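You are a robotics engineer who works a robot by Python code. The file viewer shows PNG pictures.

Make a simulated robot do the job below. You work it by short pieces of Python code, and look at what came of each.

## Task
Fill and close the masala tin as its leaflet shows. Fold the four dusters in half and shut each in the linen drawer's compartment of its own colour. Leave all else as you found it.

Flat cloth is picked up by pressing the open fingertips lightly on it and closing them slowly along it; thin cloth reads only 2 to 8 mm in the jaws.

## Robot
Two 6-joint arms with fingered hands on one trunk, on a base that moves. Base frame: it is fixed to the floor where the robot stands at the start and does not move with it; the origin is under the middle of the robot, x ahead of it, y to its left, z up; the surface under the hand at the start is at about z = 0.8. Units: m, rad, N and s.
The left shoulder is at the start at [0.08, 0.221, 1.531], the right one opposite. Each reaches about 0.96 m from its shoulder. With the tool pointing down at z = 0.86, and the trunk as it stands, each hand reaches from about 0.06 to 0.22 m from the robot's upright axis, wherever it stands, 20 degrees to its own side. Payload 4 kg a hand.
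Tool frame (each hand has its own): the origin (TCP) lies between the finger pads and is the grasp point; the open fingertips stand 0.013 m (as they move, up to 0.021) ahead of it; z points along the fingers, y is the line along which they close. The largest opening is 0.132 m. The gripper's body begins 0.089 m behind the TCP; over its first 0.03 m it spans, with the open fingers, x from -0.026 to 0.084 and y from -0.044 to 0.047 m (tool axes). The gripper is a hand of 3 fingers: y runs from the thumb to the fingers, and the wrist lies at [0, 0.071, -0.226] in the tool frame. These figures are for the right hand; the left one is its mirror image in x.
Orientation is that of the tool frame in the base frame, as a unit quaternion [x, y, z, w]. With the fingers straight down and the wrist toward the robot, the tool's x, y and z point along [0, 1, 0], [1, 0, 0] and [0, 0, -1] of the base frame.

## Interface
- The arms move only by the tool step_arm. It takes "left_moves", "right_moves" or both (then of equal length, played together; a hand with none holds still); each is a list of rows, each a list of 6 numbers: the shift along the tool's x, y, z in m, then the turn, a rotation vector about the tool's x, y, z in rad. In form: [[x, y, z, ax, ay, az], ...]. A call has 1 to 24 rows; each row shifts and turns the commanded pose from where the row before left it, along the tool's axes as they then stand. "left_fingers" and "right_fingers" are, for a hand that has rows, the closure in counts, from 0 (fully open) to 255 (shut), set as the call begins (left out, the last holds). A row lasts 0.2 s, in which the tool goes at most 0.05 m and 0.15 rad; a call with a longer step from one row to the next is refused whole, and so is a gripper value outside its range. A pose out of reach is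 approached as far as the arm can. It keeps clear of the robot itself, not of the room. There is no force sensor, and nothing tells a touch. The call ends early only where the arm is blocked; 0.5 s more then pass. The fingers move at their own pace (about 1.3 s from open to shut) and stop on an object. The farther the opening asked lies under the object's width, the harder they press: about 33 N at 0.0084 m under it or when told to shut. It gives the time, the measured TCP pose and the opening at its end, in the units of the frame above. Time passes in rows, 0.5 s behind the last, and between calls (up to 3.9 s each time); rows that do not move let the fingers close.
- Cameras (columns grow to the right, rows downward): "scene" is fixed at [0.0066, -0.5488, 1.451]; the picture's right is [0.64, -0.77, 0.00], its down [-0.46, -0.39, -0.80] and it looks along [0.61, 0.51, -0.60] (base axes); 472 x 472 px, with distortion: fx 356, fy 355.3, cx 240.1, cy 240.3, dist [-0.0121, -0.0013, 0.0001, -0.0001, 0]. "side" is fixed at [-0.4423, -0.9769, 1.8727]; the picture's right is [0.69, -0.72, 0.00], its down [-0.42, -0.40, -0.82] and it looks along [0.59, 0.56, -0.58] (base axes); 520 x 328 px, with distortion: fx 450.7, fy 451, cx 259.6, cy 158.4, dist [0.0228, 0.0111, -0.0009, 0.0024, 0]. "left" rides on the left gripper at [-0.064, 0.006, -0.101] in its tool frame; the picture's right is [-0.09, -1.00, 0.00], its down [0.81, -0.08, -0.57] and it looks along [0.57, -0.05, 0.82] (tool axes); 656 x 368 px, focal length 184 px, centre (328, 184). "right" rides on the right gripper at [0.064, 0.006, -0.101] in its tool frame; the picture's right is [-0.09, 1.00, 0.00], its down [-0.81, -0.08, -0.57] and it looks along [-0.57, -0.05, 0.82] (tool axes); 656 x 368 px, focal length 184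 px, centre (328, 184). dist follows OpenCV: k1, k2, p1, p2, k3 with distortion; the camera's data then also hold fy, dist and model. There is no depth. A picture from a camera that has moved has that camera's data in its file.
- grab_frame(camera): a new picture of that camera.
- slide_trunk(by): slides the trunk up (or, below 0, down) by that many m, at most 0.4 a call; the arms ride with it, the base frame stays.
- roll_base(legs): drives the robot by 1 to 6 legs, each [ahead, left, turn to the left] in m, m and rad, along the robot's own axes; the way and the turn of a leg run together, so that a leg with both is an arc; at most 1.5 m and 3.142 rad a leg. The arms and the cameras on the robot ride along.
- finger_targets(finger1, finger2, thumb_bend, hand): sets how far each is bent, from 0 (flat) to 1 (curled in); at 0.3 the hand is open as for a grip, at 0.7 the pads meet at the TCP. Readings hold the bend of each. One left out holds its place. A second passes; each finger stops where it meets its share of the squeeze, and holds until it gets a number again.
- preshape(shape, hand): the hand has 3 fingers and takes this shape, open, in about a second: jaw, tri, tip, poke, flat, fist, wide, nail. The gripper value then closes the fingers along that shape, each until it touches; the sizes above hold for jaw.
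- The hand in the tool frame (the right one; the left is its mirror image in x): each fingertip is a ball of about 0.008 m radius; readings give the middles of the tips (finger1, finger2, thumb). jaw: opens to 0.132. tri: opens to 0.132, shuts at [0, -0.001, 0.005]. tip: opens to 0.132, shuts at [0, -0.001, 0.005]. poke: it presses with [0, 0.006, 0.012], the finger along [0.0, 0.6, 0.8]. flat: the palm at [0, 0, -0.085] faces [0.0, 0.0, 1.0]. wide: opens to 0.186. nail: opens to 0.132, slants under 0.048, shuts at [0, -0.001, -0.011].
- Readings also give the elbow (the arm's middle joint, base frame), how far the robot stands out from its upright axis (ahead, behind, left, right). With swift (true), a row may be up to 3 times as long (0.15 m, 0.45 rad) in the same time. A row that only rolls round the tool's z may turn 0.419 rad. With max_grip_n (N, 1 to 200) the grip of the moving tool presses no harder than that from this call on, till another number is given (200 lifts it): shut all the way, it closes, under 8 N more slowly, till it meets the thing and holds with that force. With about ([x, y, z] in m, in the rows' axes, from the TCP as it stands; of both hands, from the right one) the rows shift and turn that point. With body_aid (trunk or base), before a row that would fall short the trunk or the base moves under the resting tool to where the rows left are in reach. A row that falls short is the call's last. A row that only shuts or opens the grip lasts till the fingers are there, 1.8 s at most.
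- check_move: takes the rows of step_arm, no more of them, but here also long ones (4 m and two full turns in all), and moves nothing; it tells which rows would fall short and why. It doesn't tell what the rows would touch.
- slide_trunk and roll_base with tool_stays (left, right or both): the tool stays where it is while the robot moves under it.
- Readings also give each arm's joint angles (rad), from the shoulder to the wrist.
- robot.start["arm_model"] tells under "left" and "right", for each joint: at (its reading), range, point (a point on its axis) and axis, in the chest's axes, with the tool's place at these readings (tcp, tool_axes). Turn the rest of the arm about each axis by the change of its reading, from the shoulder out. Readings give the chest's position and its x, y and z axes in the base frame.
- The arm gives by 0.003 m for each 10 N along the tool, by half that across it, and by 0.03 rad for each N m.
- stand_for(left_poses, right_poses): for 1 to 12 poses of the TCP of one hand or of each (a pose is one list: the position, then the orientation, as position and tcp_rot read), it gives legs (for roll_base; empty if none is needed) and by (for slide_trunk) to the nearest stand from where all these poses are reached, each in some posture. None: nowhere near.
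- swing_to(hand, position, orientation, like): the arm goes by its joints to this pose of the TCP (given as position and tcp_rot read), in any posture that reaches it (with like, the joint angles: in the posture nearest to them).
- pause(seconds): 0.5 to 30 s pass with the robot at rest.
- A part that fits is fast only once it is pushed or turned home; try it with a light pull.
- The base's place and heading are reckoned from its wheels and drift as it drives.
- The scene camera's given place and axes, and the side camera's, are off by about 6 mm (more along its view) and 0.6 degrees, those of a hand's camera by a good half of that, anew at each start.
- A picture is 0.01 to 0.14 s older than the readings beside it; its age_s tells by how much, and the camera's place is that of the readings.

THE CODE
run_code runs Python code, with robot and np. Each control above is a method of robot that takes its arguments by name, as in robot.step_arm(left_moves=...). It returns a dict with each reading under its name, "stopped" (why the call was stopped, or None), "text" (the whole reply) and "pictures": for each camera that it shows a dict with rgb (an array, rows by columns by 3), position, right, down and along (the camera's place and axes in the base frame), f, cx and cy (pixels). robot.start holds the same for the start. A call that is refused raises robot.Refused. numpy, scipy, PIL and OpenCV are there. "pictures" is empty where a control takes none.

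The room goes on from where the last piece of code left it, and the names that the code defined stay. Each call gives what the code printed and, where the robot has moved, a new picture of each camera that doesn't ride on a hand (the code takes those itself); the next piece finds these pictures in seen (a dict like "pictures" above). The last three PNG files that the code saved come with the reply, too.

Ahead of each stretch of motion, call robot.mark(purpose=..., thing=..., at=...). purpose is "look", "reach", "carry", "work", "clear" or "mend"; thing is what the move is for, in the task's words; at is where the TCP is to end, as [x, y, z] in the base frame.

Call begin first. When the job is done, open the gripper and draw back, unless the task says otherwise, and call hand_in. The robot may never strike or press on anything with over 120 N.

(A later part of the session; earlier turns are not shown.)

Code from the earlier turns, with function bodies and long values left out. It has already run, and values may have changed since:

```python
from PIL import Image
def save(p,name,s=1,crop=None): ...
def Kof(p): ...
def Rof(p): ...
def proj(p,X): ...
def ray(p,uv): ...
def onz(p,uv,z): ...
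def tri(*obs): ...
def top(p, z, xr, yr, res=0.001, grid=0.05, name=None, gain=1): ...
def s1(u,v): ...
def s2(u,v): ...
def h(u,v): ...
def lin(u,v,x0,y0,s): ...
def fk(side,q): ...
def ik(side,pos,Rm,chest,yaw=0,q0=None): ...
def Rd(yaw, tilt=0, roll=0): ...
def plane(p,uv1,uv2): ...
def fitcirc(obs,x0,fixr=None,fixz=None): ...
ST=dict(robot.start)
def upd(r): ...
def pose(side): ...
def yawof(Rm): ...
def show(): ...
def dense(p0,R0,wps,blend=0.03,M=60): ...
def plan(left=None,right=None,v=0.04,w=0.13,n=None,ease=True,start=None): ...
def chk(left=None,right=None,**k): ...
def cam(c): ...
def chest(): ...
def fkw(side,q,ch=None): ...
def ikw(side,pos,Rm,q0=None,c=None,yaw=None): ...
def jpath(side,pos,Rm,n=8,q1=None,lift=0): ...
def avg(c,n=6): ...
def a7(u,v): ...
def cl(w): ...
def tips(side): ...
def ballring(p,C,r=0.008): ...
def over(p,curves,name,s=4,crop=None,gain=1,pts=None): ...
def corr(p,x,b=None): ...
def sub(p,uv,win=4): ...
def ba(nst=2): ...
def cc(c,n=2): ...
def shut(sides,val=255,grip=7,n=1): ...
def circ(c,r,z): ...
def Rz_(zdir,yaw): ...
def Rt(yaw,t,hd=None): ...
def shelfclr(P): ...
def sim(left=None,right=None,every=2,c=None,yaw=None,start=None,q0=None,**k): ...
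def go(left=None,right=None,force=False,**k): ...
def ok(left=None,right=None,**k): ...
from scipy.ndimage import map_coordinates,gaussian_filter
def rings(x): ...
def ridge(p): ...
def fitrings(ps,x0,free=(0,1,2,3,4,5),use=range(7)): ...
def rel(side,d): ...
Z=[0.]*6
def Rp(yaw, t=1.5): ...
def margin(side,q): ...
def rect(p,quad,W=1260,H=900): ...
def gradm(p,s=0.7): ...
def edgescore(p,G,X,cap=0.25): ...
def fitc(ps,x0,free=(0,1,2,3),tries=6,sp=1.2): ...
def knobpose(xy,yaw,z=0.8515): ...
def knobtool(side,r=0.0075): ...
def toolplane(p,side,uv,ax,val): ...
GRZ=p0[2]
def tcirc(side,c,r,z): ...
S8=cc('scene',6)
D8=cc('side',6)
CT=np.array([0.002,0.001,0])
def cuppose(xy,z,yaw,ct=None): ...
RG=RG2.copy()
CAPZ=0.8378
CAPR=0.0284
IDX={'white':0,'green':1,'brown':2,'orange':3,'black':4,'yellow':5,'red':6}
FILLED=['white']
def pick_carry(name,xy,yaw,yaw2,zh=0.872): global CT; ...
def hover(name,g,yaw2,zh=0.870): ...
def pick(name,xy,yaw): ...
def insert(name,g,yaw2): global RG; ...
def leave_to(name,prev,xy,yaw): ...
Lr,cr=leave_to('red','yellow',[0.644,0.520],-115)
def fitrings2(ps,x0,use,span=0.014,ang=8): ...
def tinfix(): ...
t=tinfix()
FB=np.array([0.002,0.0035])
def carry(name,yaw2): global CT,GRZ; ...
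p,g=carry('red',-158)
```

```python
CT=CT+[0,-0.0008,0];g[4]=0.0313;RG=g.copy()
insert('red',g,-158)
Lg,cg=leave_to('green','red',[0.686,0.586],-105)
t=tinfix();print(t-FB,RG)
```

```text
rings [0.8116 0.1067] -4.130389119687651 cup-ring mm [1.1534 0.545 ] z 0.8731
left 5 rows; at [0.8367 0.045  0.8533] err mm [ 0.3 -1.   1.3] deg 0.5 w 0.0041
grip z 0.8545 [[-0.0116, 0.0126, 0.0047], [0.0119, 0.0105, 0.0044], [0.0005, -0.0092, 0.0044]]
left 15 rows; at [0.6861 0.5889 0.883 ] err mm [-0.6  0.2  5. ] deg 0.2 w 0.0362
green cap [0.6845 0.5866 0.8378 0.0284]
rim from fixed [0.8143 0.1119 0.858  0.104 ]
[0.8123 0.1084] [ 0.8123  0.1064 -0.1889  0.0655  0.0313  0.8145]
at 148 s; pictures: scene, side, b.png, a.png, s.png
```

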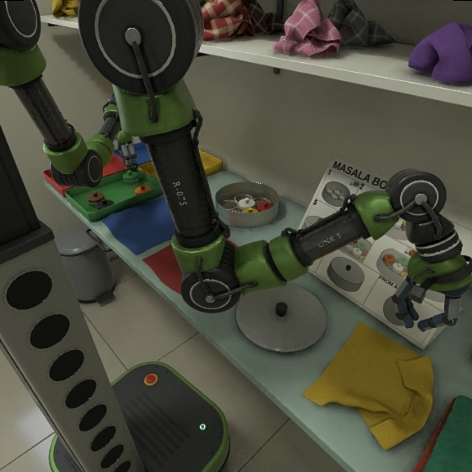

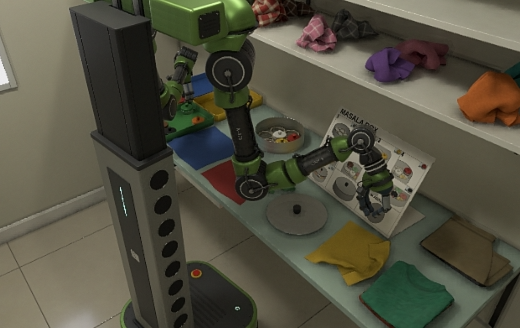

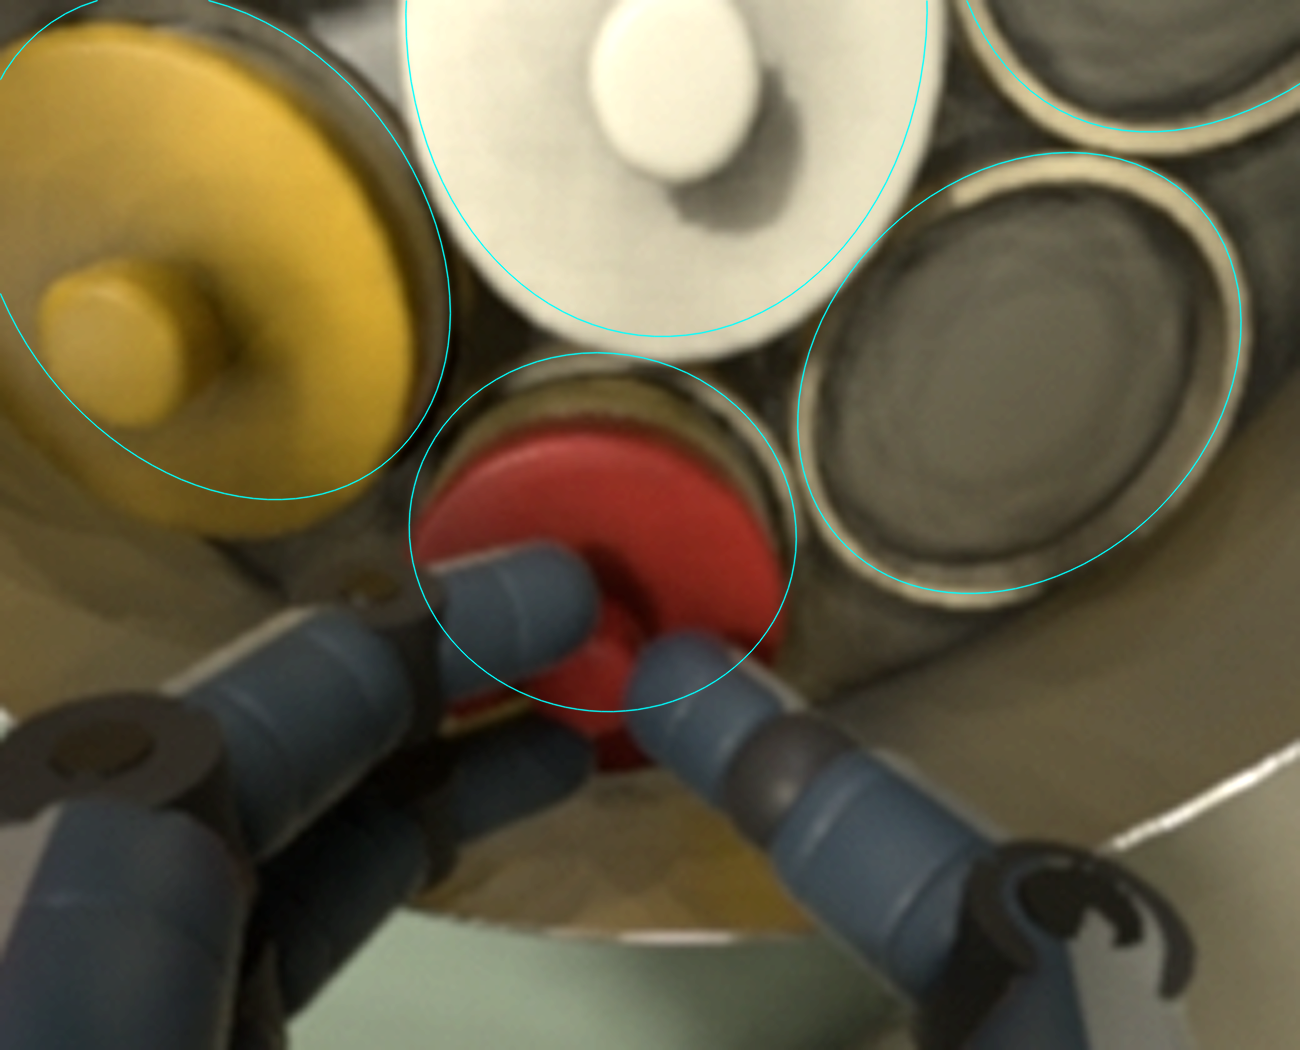

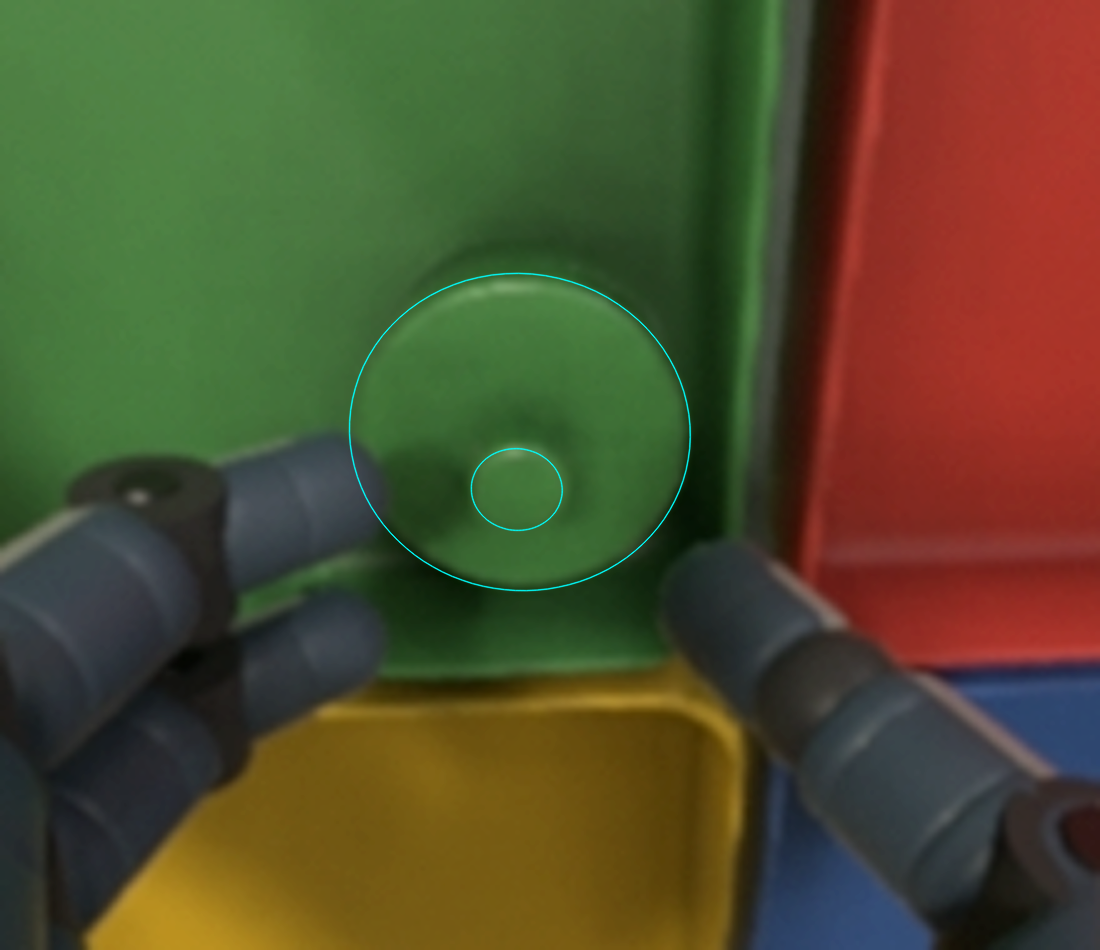

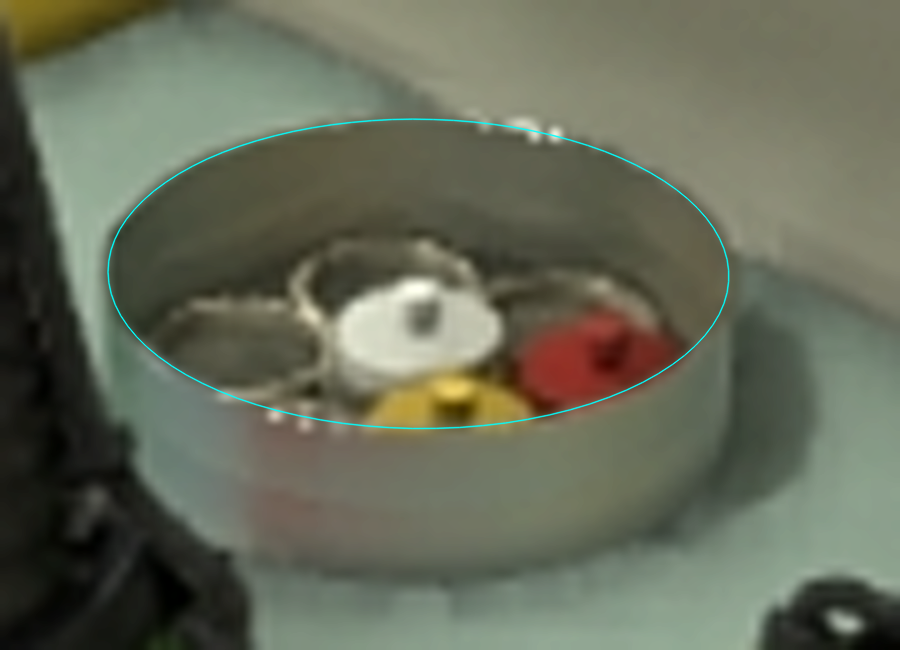

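```python
print(ikw('left',*cuppose(rings(RG)[1],0.849,-118))[:2])
pick('green',cg,-105);p,g=carry('green',-118)
```

```text
(array([-0.3969,  0.7122,  0.    ,  0.754 , -0.6998, -1.4308, -1.5782]), np.float64(6.775178493370026e-10))
left 3 rows; at [0.6876 0.5888 0.8503] err mm [ 2.4 -0.5 -2.5] deg 0.6 w 0.0362
left t 151.2 w 0.005 [0.6874 0.5889 0.8503] [[-0.0129, 0.0111, 0.0055], [0.0122, 0.0131, 0.005], [0.0002, -0.0108, 0.0037]]
knob in tool [0.0003 0.0041] 0.014919668545825377
knob in tool [0.0011 0.0044] 0.014110769779885311 [[-0.0119, 0.0099, 0.0053], [0.0122, 0.0131, 0.005], [-0.0007, -0.0096, 0.0038]]
rings [ 0.8127  0.1068 -0.1876  0.0655  0.0313  0.8145] -10.749770782587243 -6.427632950599741
at 155 s; pictures: scene, side, a.png
```

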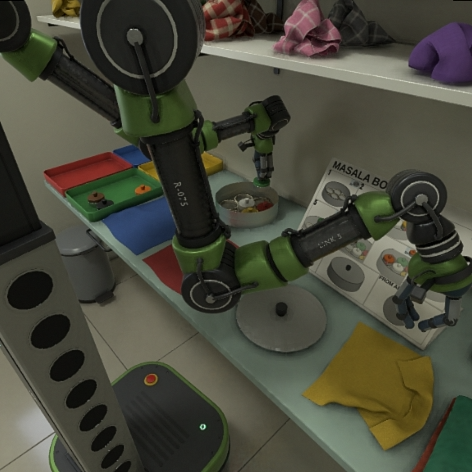

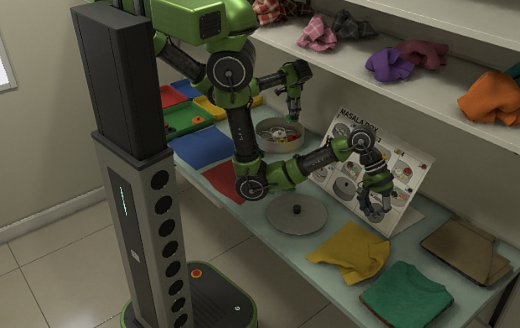

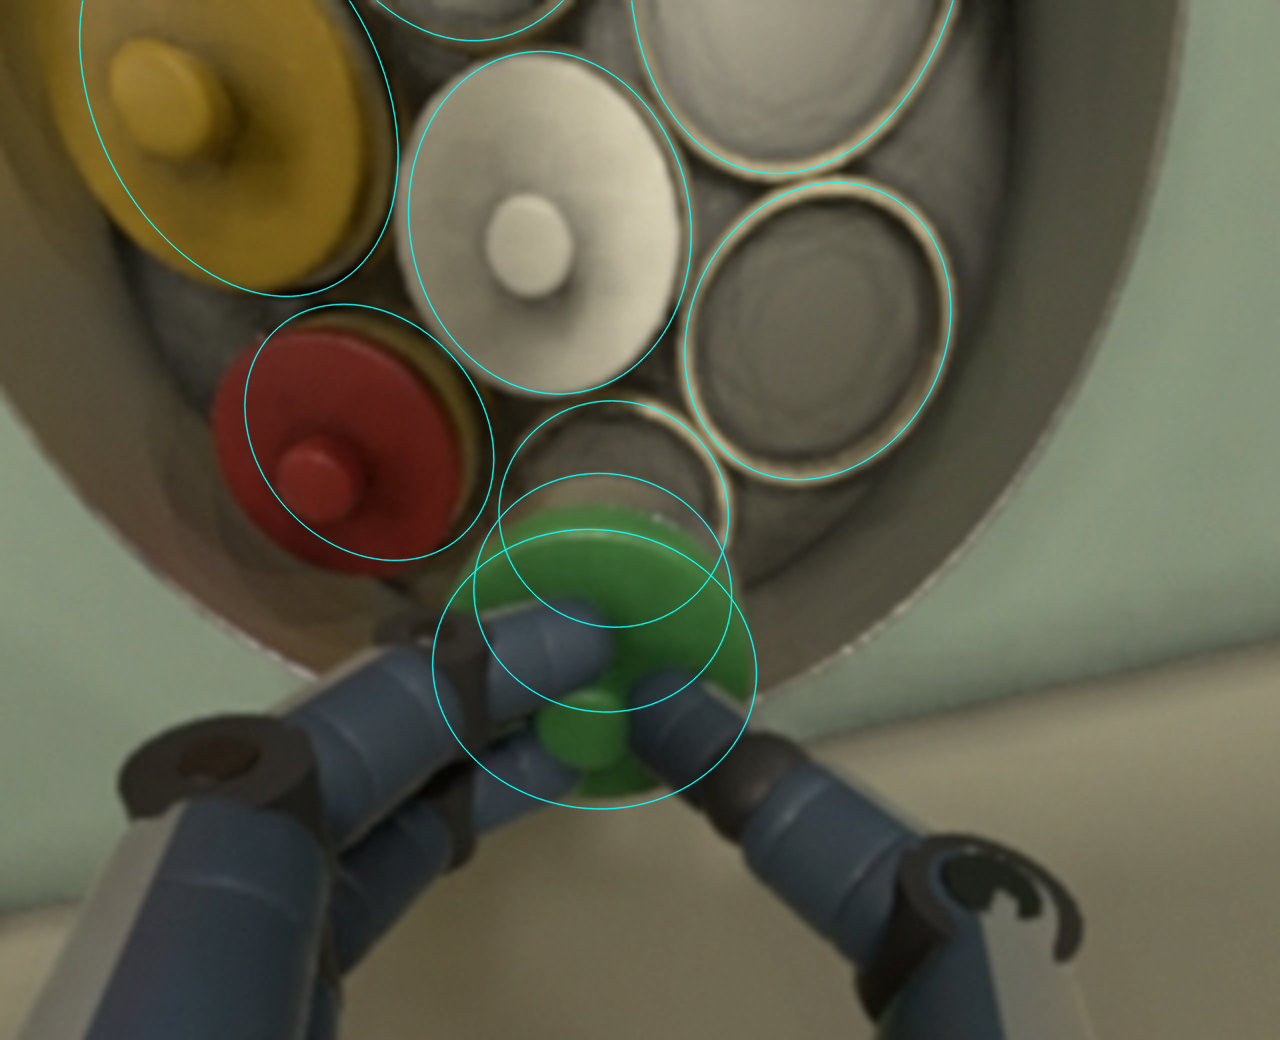

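```python
for yw in (-70,-80,-90):
    print(yw,[ikw('left',*cuppose(rings(RG)[2]+d,z,yw))[0].round(2) for z,d in ((0.849,0),(0.94,np.array([-0.02,0.02])))])
insert('green',g,-118)
Lb,cb=leave_to('brown','green',[0.5068,0.540],-98)
t=tinfix();print(t-FB,RG)
```

```text
-70 [array([-0.29,  0.75,  0.  ,  0.68, -0.57, -1.84, -0.98]), array([-0.26,  0.61,  0.  ,  1.16, -0.66, -2.01, -1.25])]
-80 [array([-0.3 ,  0.7 ,  0.  ,  0.77, -0.63, -1.79, -1.14]), array([-0.27,  0.59,  0.  ,  1.22, -0.71, -2.01, -1.39])]
-90 [array([-0.3 ,  0.65,  0.  ,  0.86, -0.67, -1.72, -1.3 ]), array([-0.28,  0.56,  0.  ,  1.28, -0.73, -1.96, -1.54])]
rings [0.8134 0.1064] -5.512738946071589 cup-ring mm [-0.4394  0.2588] z 0.8689
left 5 rows; at [0.8795 0.0999 0.8515] err mm [0.6 1.1 3.7] deg 0.0 w 0.0054
grip z 0.8503 [[-0.011, 0.0088, 0.0047], [0.0115, 0.0125, 0.0039], [0.0003, -0.0089, 0.0041]]
left 15 rows; at [0.5047 0.5433 0.8791] err mm [-2.5  0.5  1.1] deg 0.3 w 0.0357
brown cap [0.5061 0.54   0.8378 0.0284]
rim from fixed [0.8149 0.1117 0.858  0.104 ]
[0.8129 0.1082] [ 0.8128  0.1064 -0.1889  0.0655  0.0313  0.8145]
at 165 s; pictures: scene, side, b.png, a.png, s.png
```

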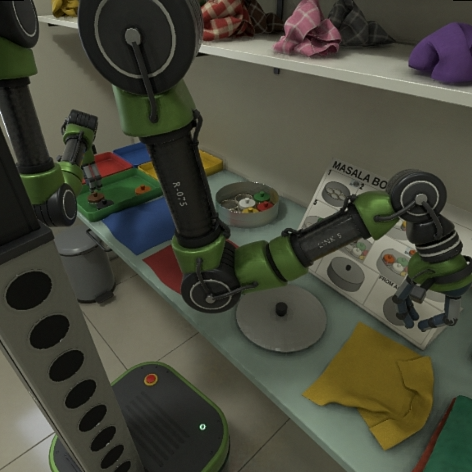

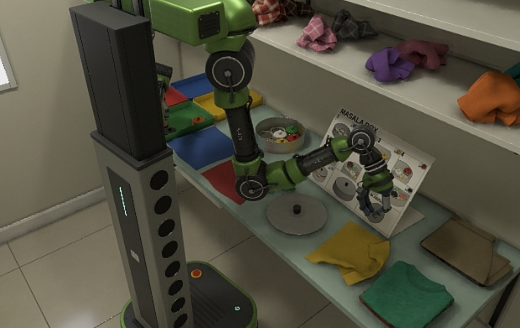

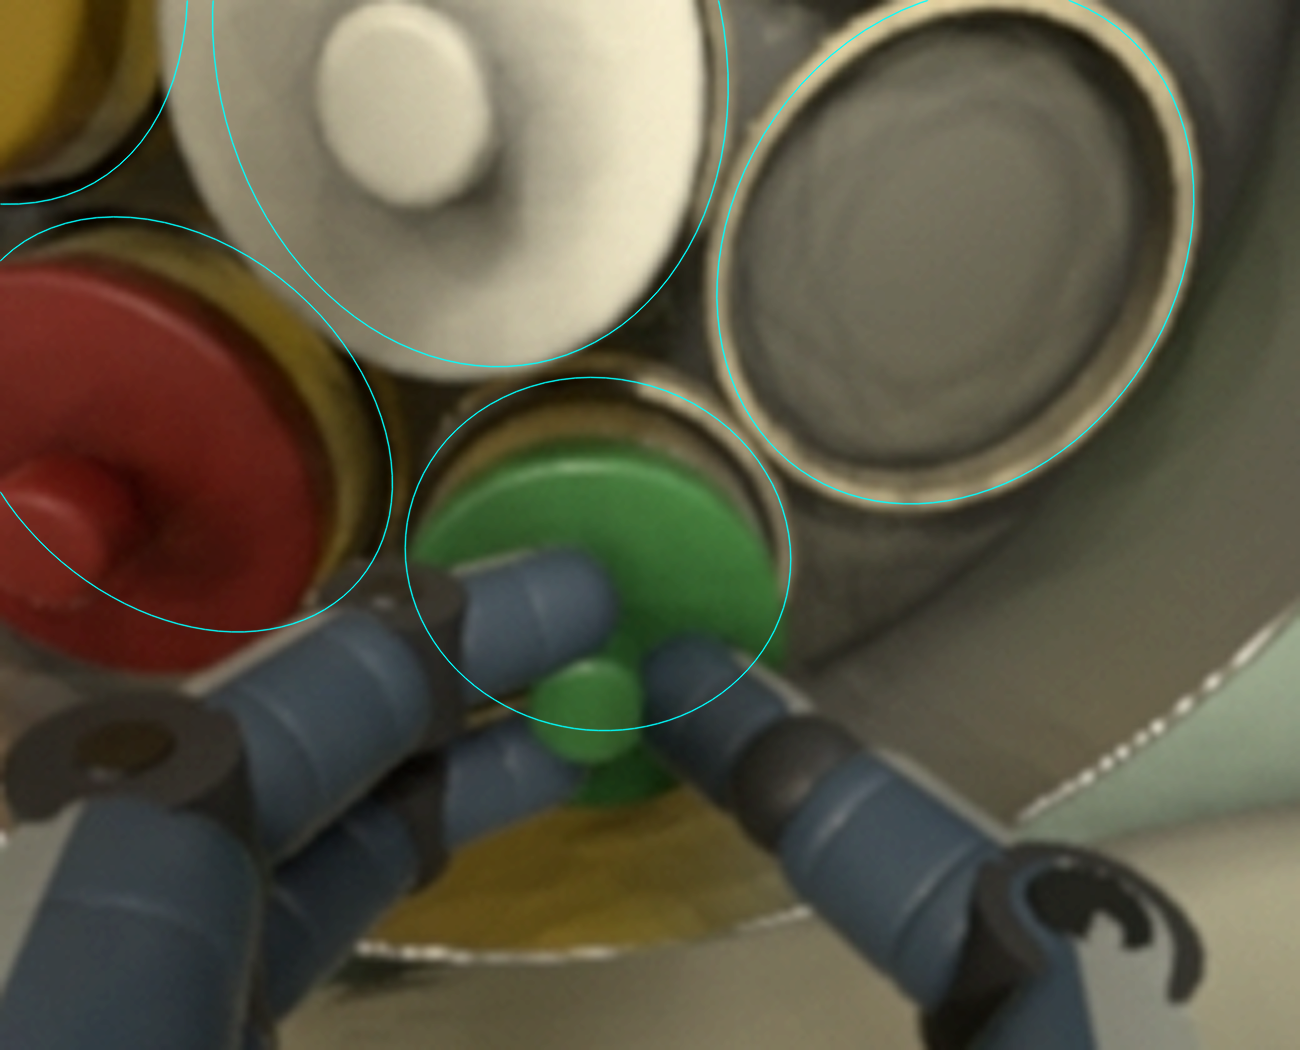

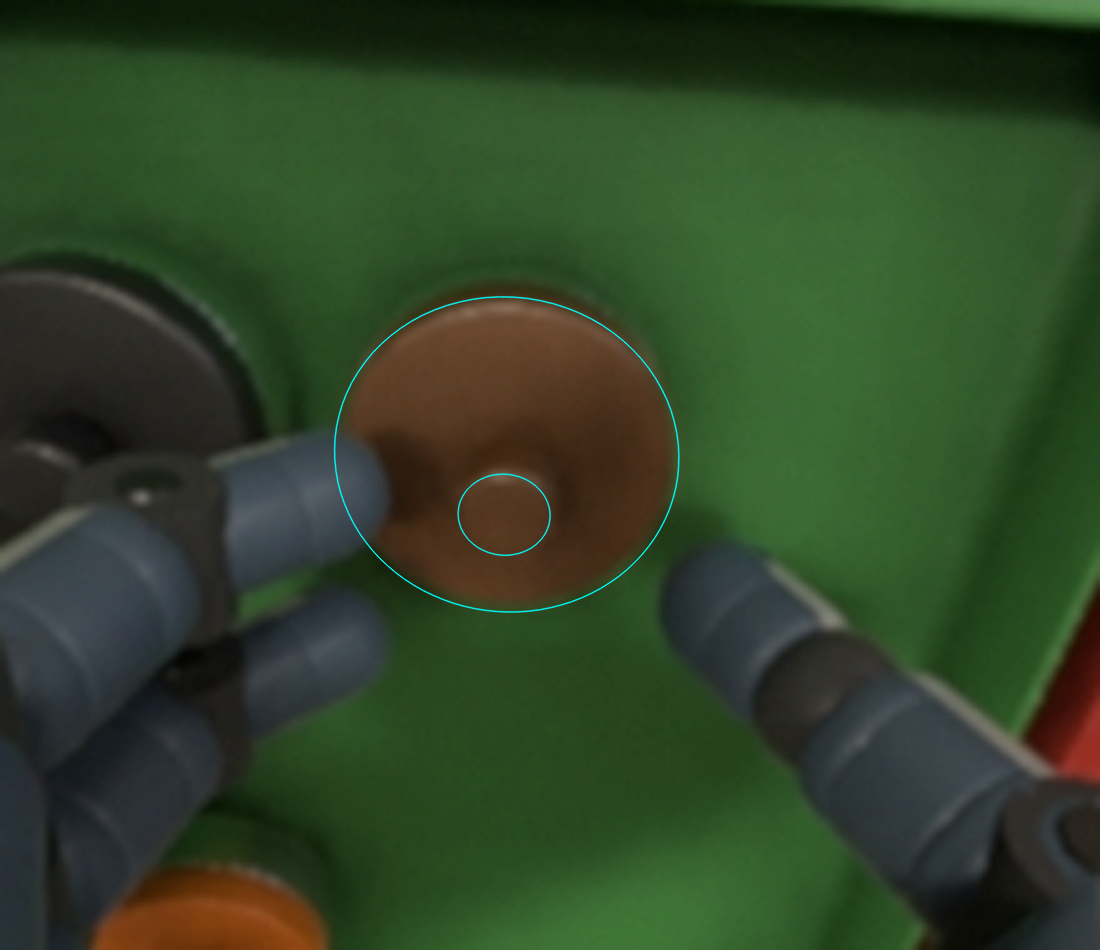

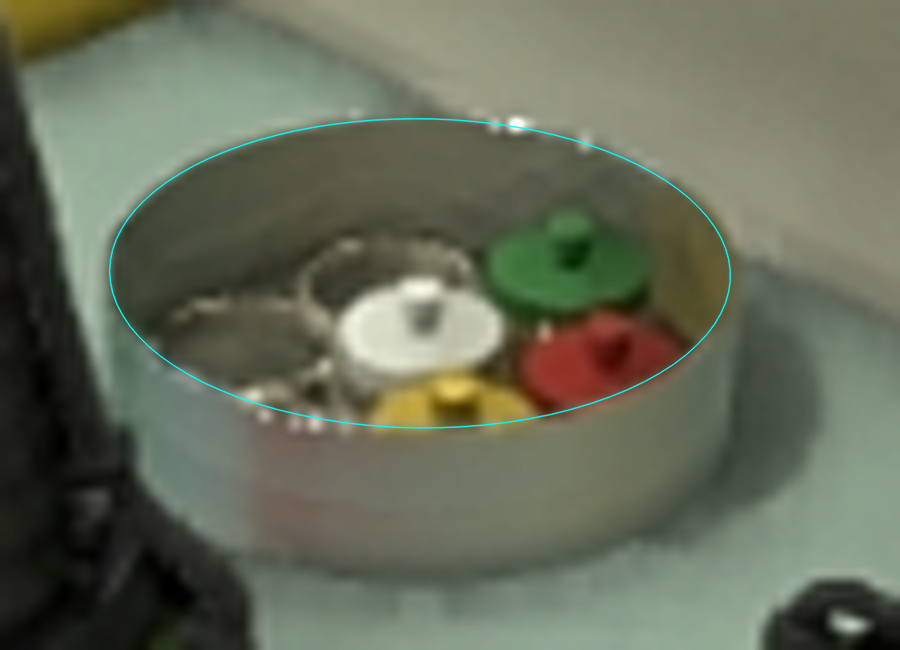

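```python
pick('brown',cb,-98);p,g=carry('brown',-94)
```

```text
left 3 rows; at [0.5077 0.5438 0.8524] err mm [ 1.3  1.  -0.4] deg 0.3 w 0.0357
left t 168.3 w 0.0058 [0.5071 0.5431 0.8516] [[-0.0113, 0.0128, 0.0044], [0.0126, 0.0125, 0.0053], [0.0006, -0.0088, 0.0036]]
knob in tool [0.0006 0.0053] 0.014054477460805414
knob in tool [0.0007 0.0059] 0.013556737600679278 [[-0.0117, 0.0113, 0.0045], [0.0126, 0.0125, 0.0053], [-0.0002, -0.0076, 0.0037]]
rings [ 0.8119  0.1069 -0.1977  0.0655  0.0313  0.8145] -11.326723812403067 -6.542542126048198
at 172 s; pictures: scene, side, a.png
```

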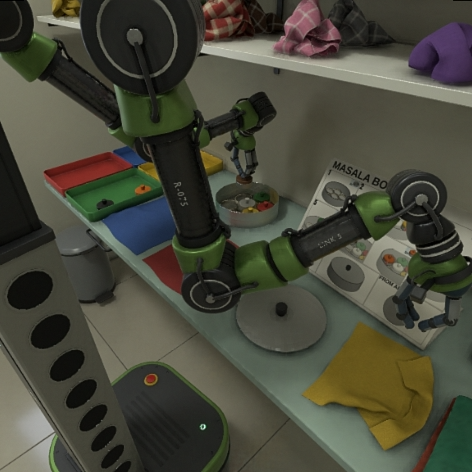

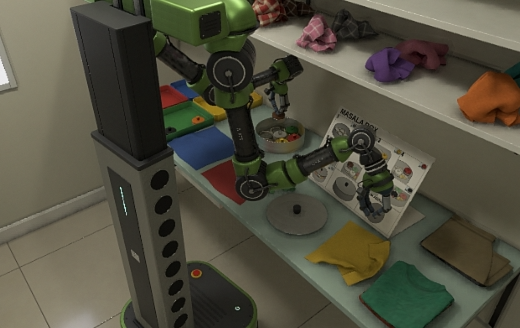

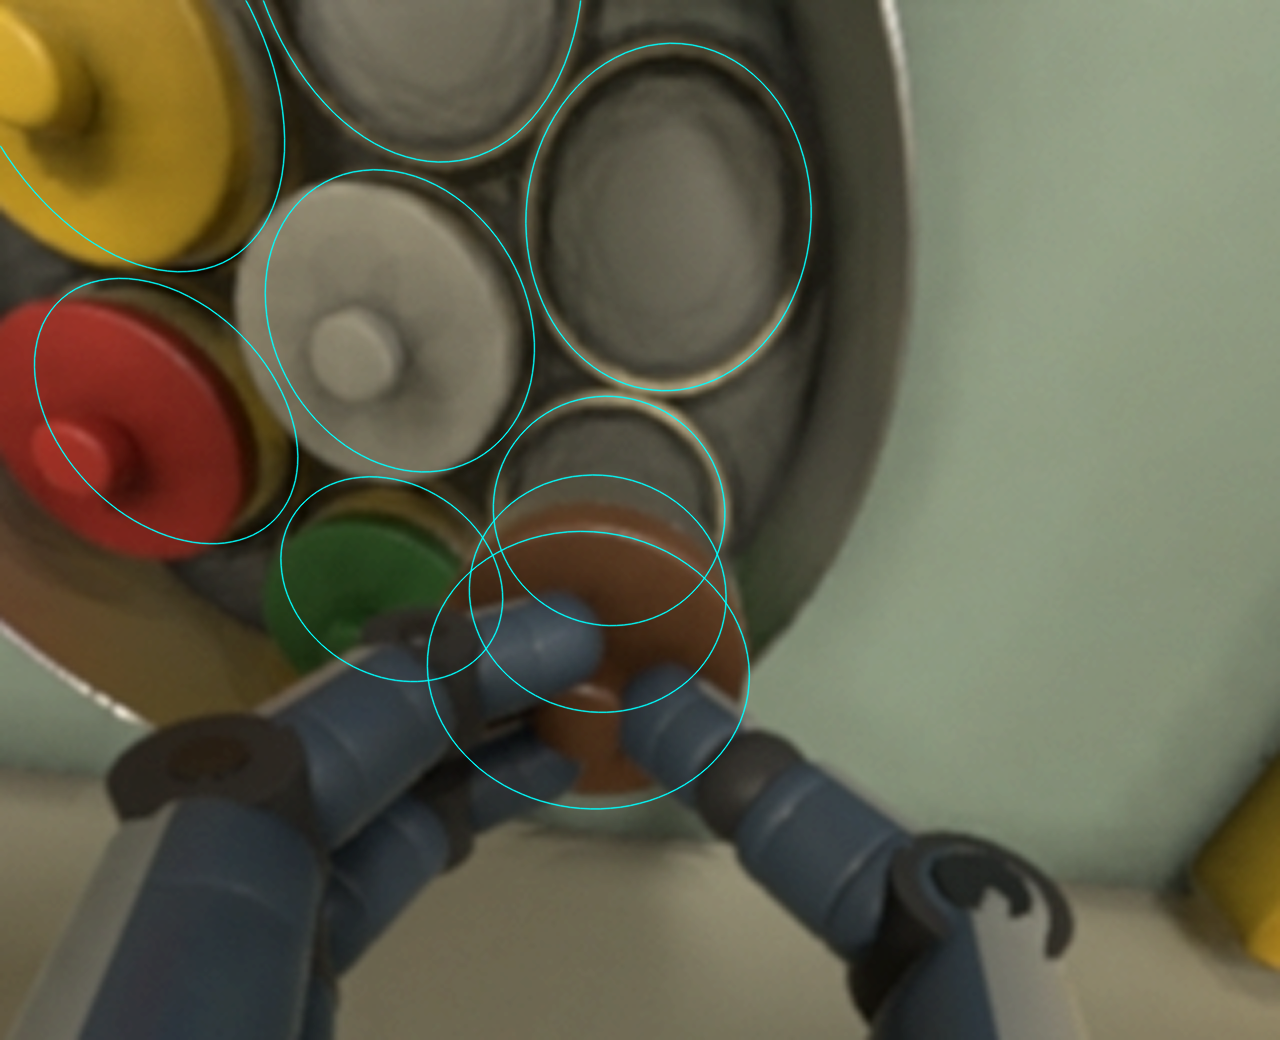

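```python
def leave_to(name,prev,xy,yaw,f1=0.12,f2=0.5):
    p0,R0_=pose('left');c,_=knobtool('left');sh=R0_[:,1]*(c[1]-0.002)*0.5
    robot.mark(purpose='clear',thing=prev+' cup',at=(p0+[0,0,0.03]).tolist())
    upd(robot.step_arm(left_moves=[Z,rel('left',sh+[0,0,0.002]),rel('left',[0,0,0.008]),rel('left',[0,0,0.022])],left_fingers=cl(0.023)))
    tp,tR=knobpose(xy,yaw,0.878);p1=pose('left')[0];y0=yawof(R0_)%360-360
    robot.mark(purpose='reach',thing=name+' cup',at=knobpose(xy,yaw)[0].tolist())
    mid=(p1+tp)/2;mid[2]=0.92
    go(left=[(p1+(tp-p1)*0.12+[0,0,0.025],Rd(y0*(1-f1)+yaw*f1)),(mid,Rd(y0*(1-f2)+yaw*f2)),(tp+(p1-tp)*0.06+[0,0,0.03],tR),(tp,tR)],lf=cl(0.036),v=0.046)
    p=cc('left',2);c=fitc([p],[xy[0],xy[1],CAPZ,CAPR],free=(0,1),sp=2,tries=10);print(name,'cap',c)
    over(p,[circ(c[:2],CAPR,CAPZ),circ(c[:2],0.007,0.853)],'a.png',5,(220,60,440,250),1.3)
    return p,c[:2]
CT=CT+[-0.0004,-0.0004,0]
insert('brown',g,-78)
Lo,co=leave_to('orange','brown',[0.645,0.453],-122,0.4,0.85)
t=tinfix();print(t-FB,RG)
```

```text
rings [0.8138 0.1068] -4.801675863857433 cup-ring mm [-0.1031 -2.1186] z 0.8701
left 5 rows; at [0.855  0.1628 0.8513] err mm [-0.6  1.5  2.2] deg 0.0 w 0.0057
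grip z 0.8516 [[-0.0117, 0.0113, 0.0045], [0.0117, 0.0114, 0.0042], [-0.001, -0.0091, 0.0045]]
left 11 rows; at [0.6471 0.4547 0.876 ] err mm [ 0.6 -0.7 -2. ] deg 0.4 w 0.0359
orange cap [0.6437 0.4534 0.8378 0.0284]
rim from fixed [0.8151 0.1114 0.858  0.104 ]
[0.8131 0.1079] [ 0.8133  0.1066 -0.1889  0.0655  0.0313  0.8145]
at 180 s; pictures: scene, side, b.png, a.png, s.png
```

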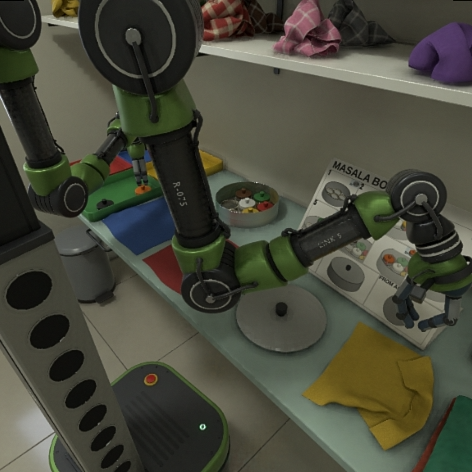

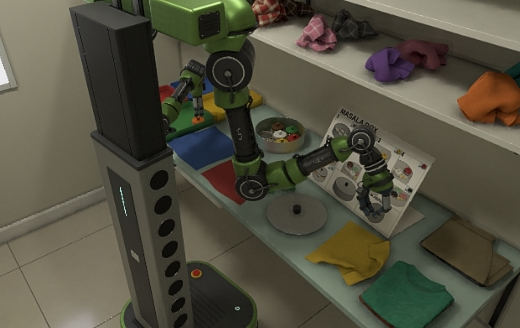

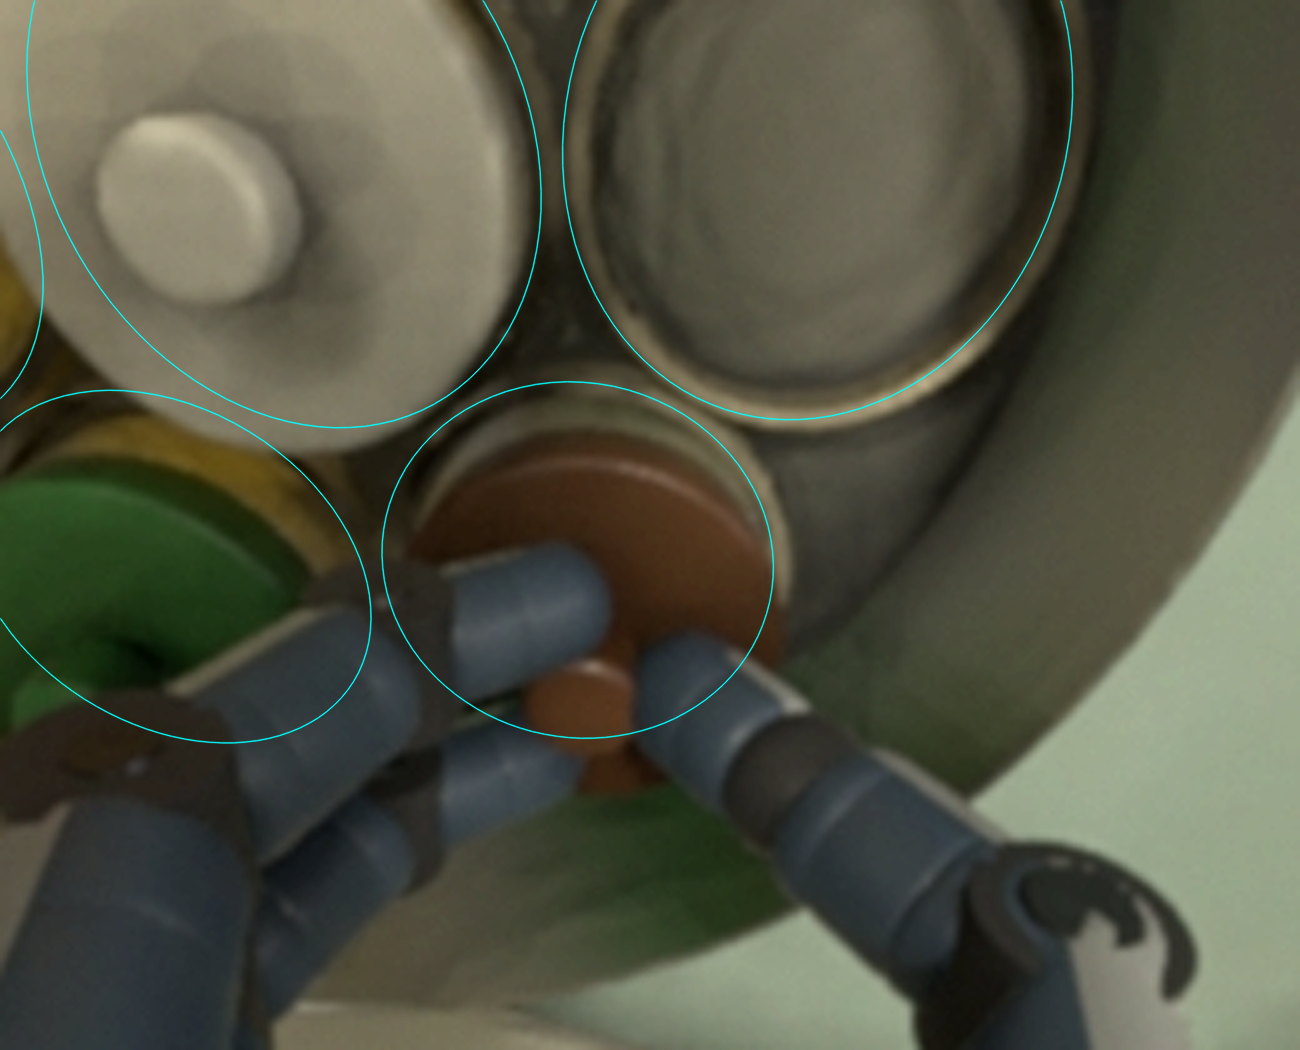

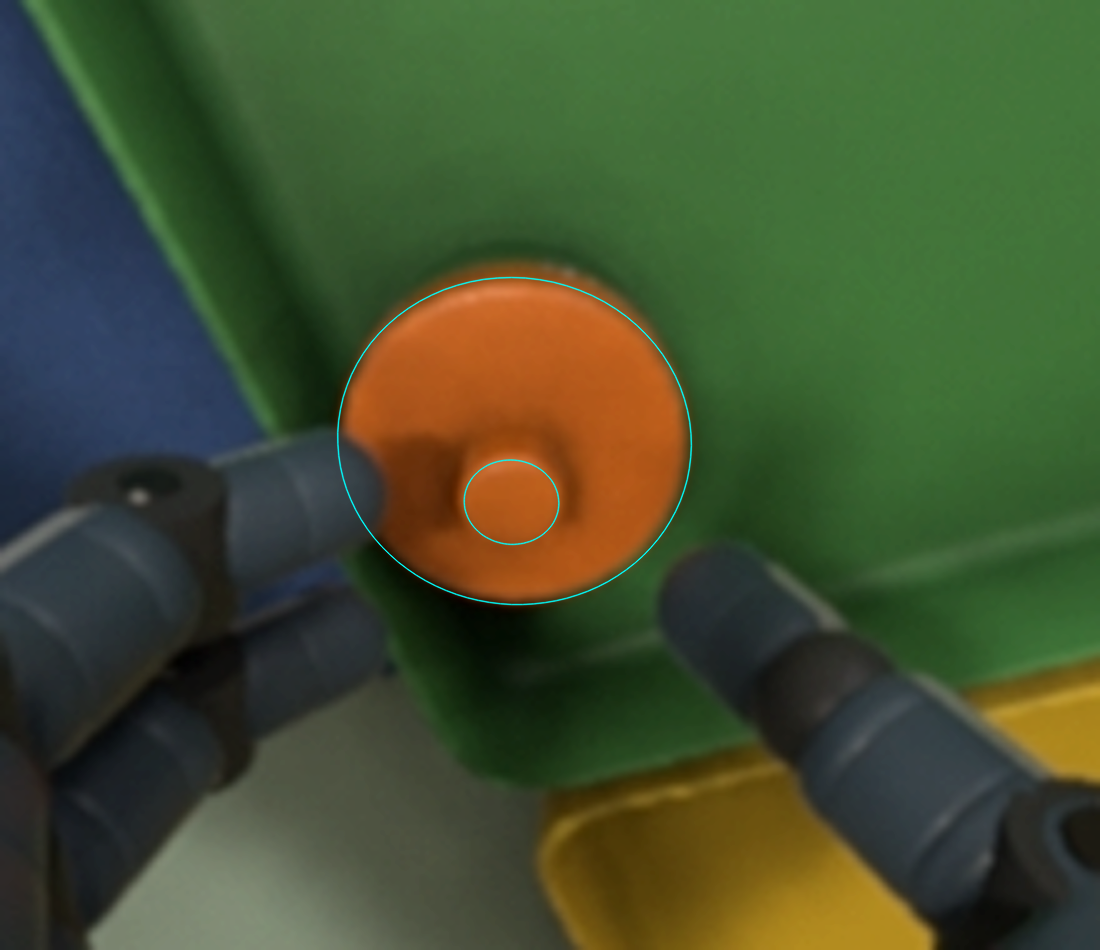

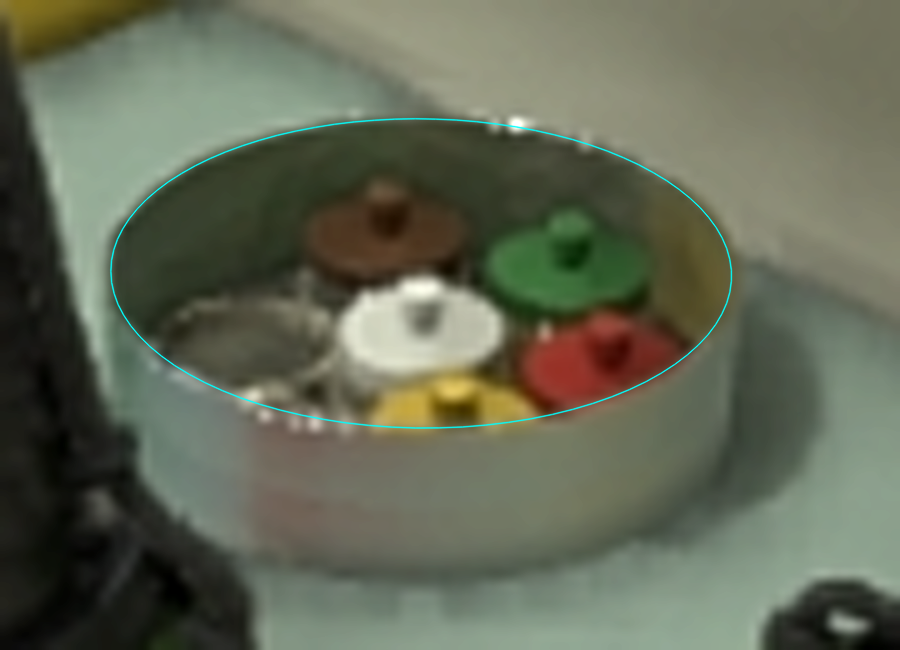

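```python
pick('orange',co,-122);p,g=carry('orange',-152)
```

```text
left 3 rows; at [0.6437 0.4546 0.8527] err mm [-1.5 -1.2 -0.1] deg 0.4 w 0.0359
left t 183.0 w 0.0059 [0.6436 0.4542 0.8525] [[-0.0114, 0.0063, 0.0058], [0.0112, 0.013, 0.0057], [0.0008, -0.0106, 0.0031]]
knob in tool [0.0019 0.003 ] 0.013663822266295015
knob in tool [-0.0003  0.0114] 0.014391421020622892 [[-0.0116, 0.0024, 0.005], [0.0117, 0.0035, 0.004], [0.0004, -0.003, 0.0029]]
rings [ 0.8128  0.1066 -0.1927  0.0655  0.0313  0.8145] -11.03929928993837 -5.6836693985296876
at 186 s; pictures: scene, side, a.png
```

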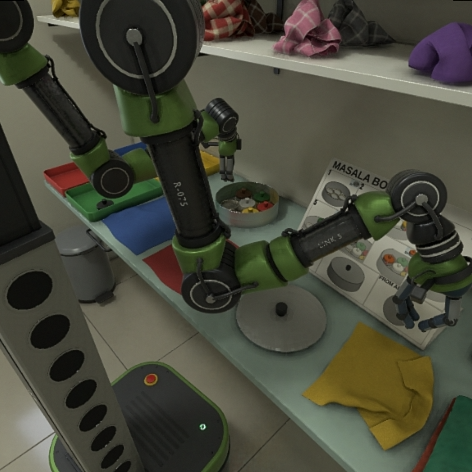

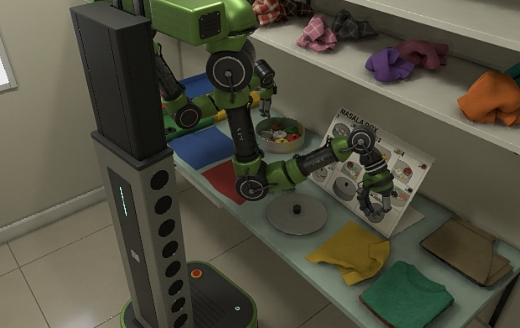

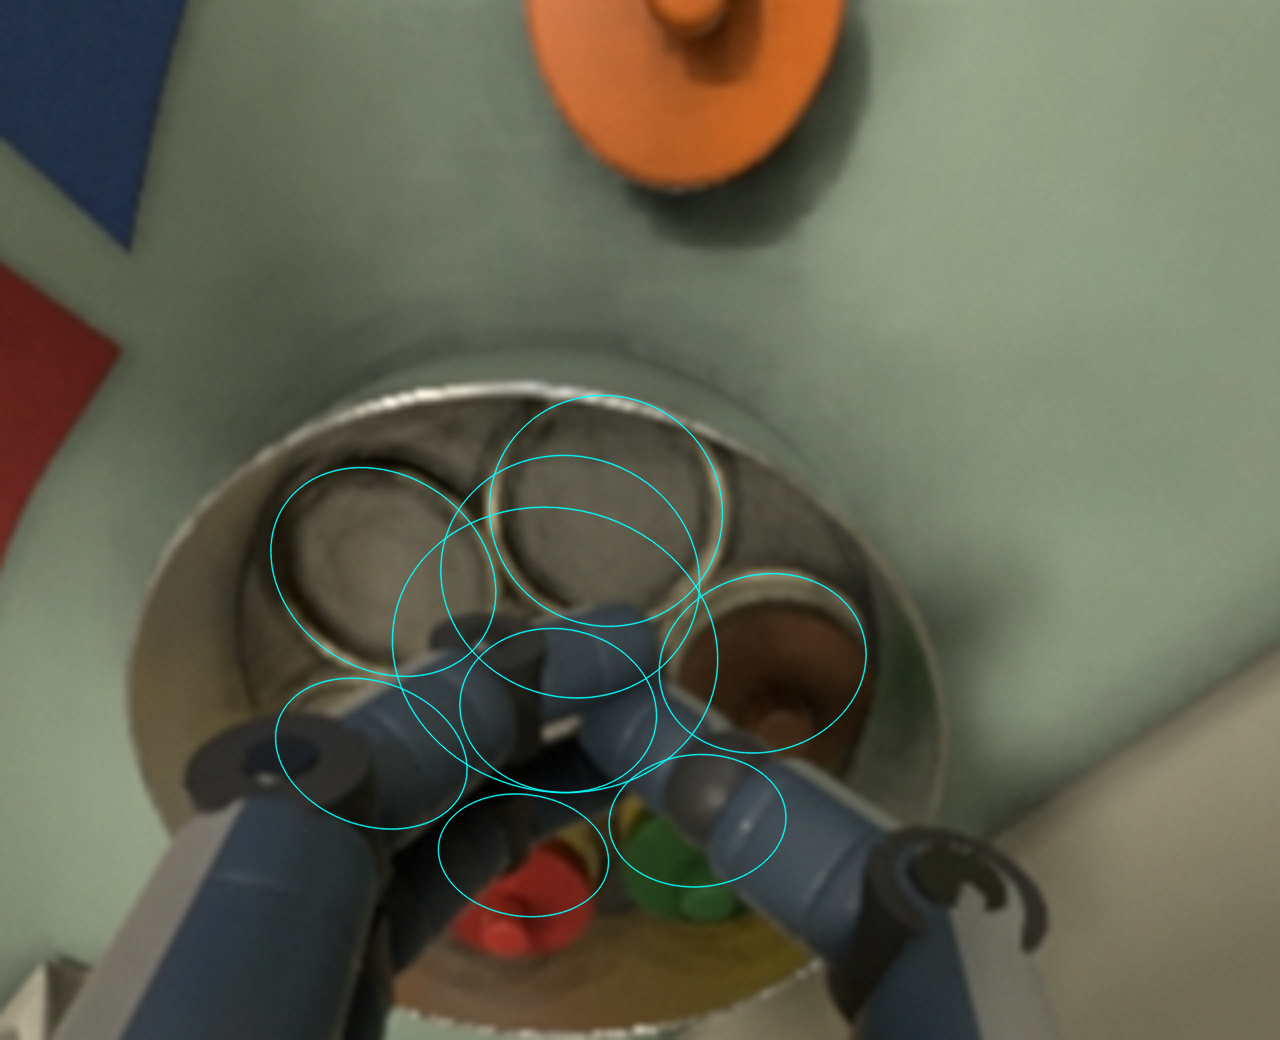

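```python
p=cc('left',3);over(p,[],'l.png',2,None,1.3)
X=onz(p,lin(688,10,170,0,4),0.849);print(X)
c=fitc([p],[X[0],X[1],0.834,CAPR],free=(0,1),sp=3,tries=10);print(c)
c2=fitc([p],c,free=(0,1,2),sp=1.5,tries=6);print(c2)
a,b=cc('scene',4),cc('side',4)
cs=[circ(c[:2],CAPR,0.834),circ(c[:2],CAPR,0.80)]
Image.fromarray(np.hstack([over(a,cs,None,10,(170,150,240,220),1.5),over(b,cs,None,10,(215,90,285,160),1.5)])).save('b.png')
over(p,cs,'a.png',8,(280,0,400,90),1.3)
```

```text
[0.7535 0.2554 0.849 ]
[0.75   0.2603 0.834  0.0284]
[0.7505 0.2608 0.8218 0.0284]
at 186 s; pictures: l.png, b.png, a.png
```

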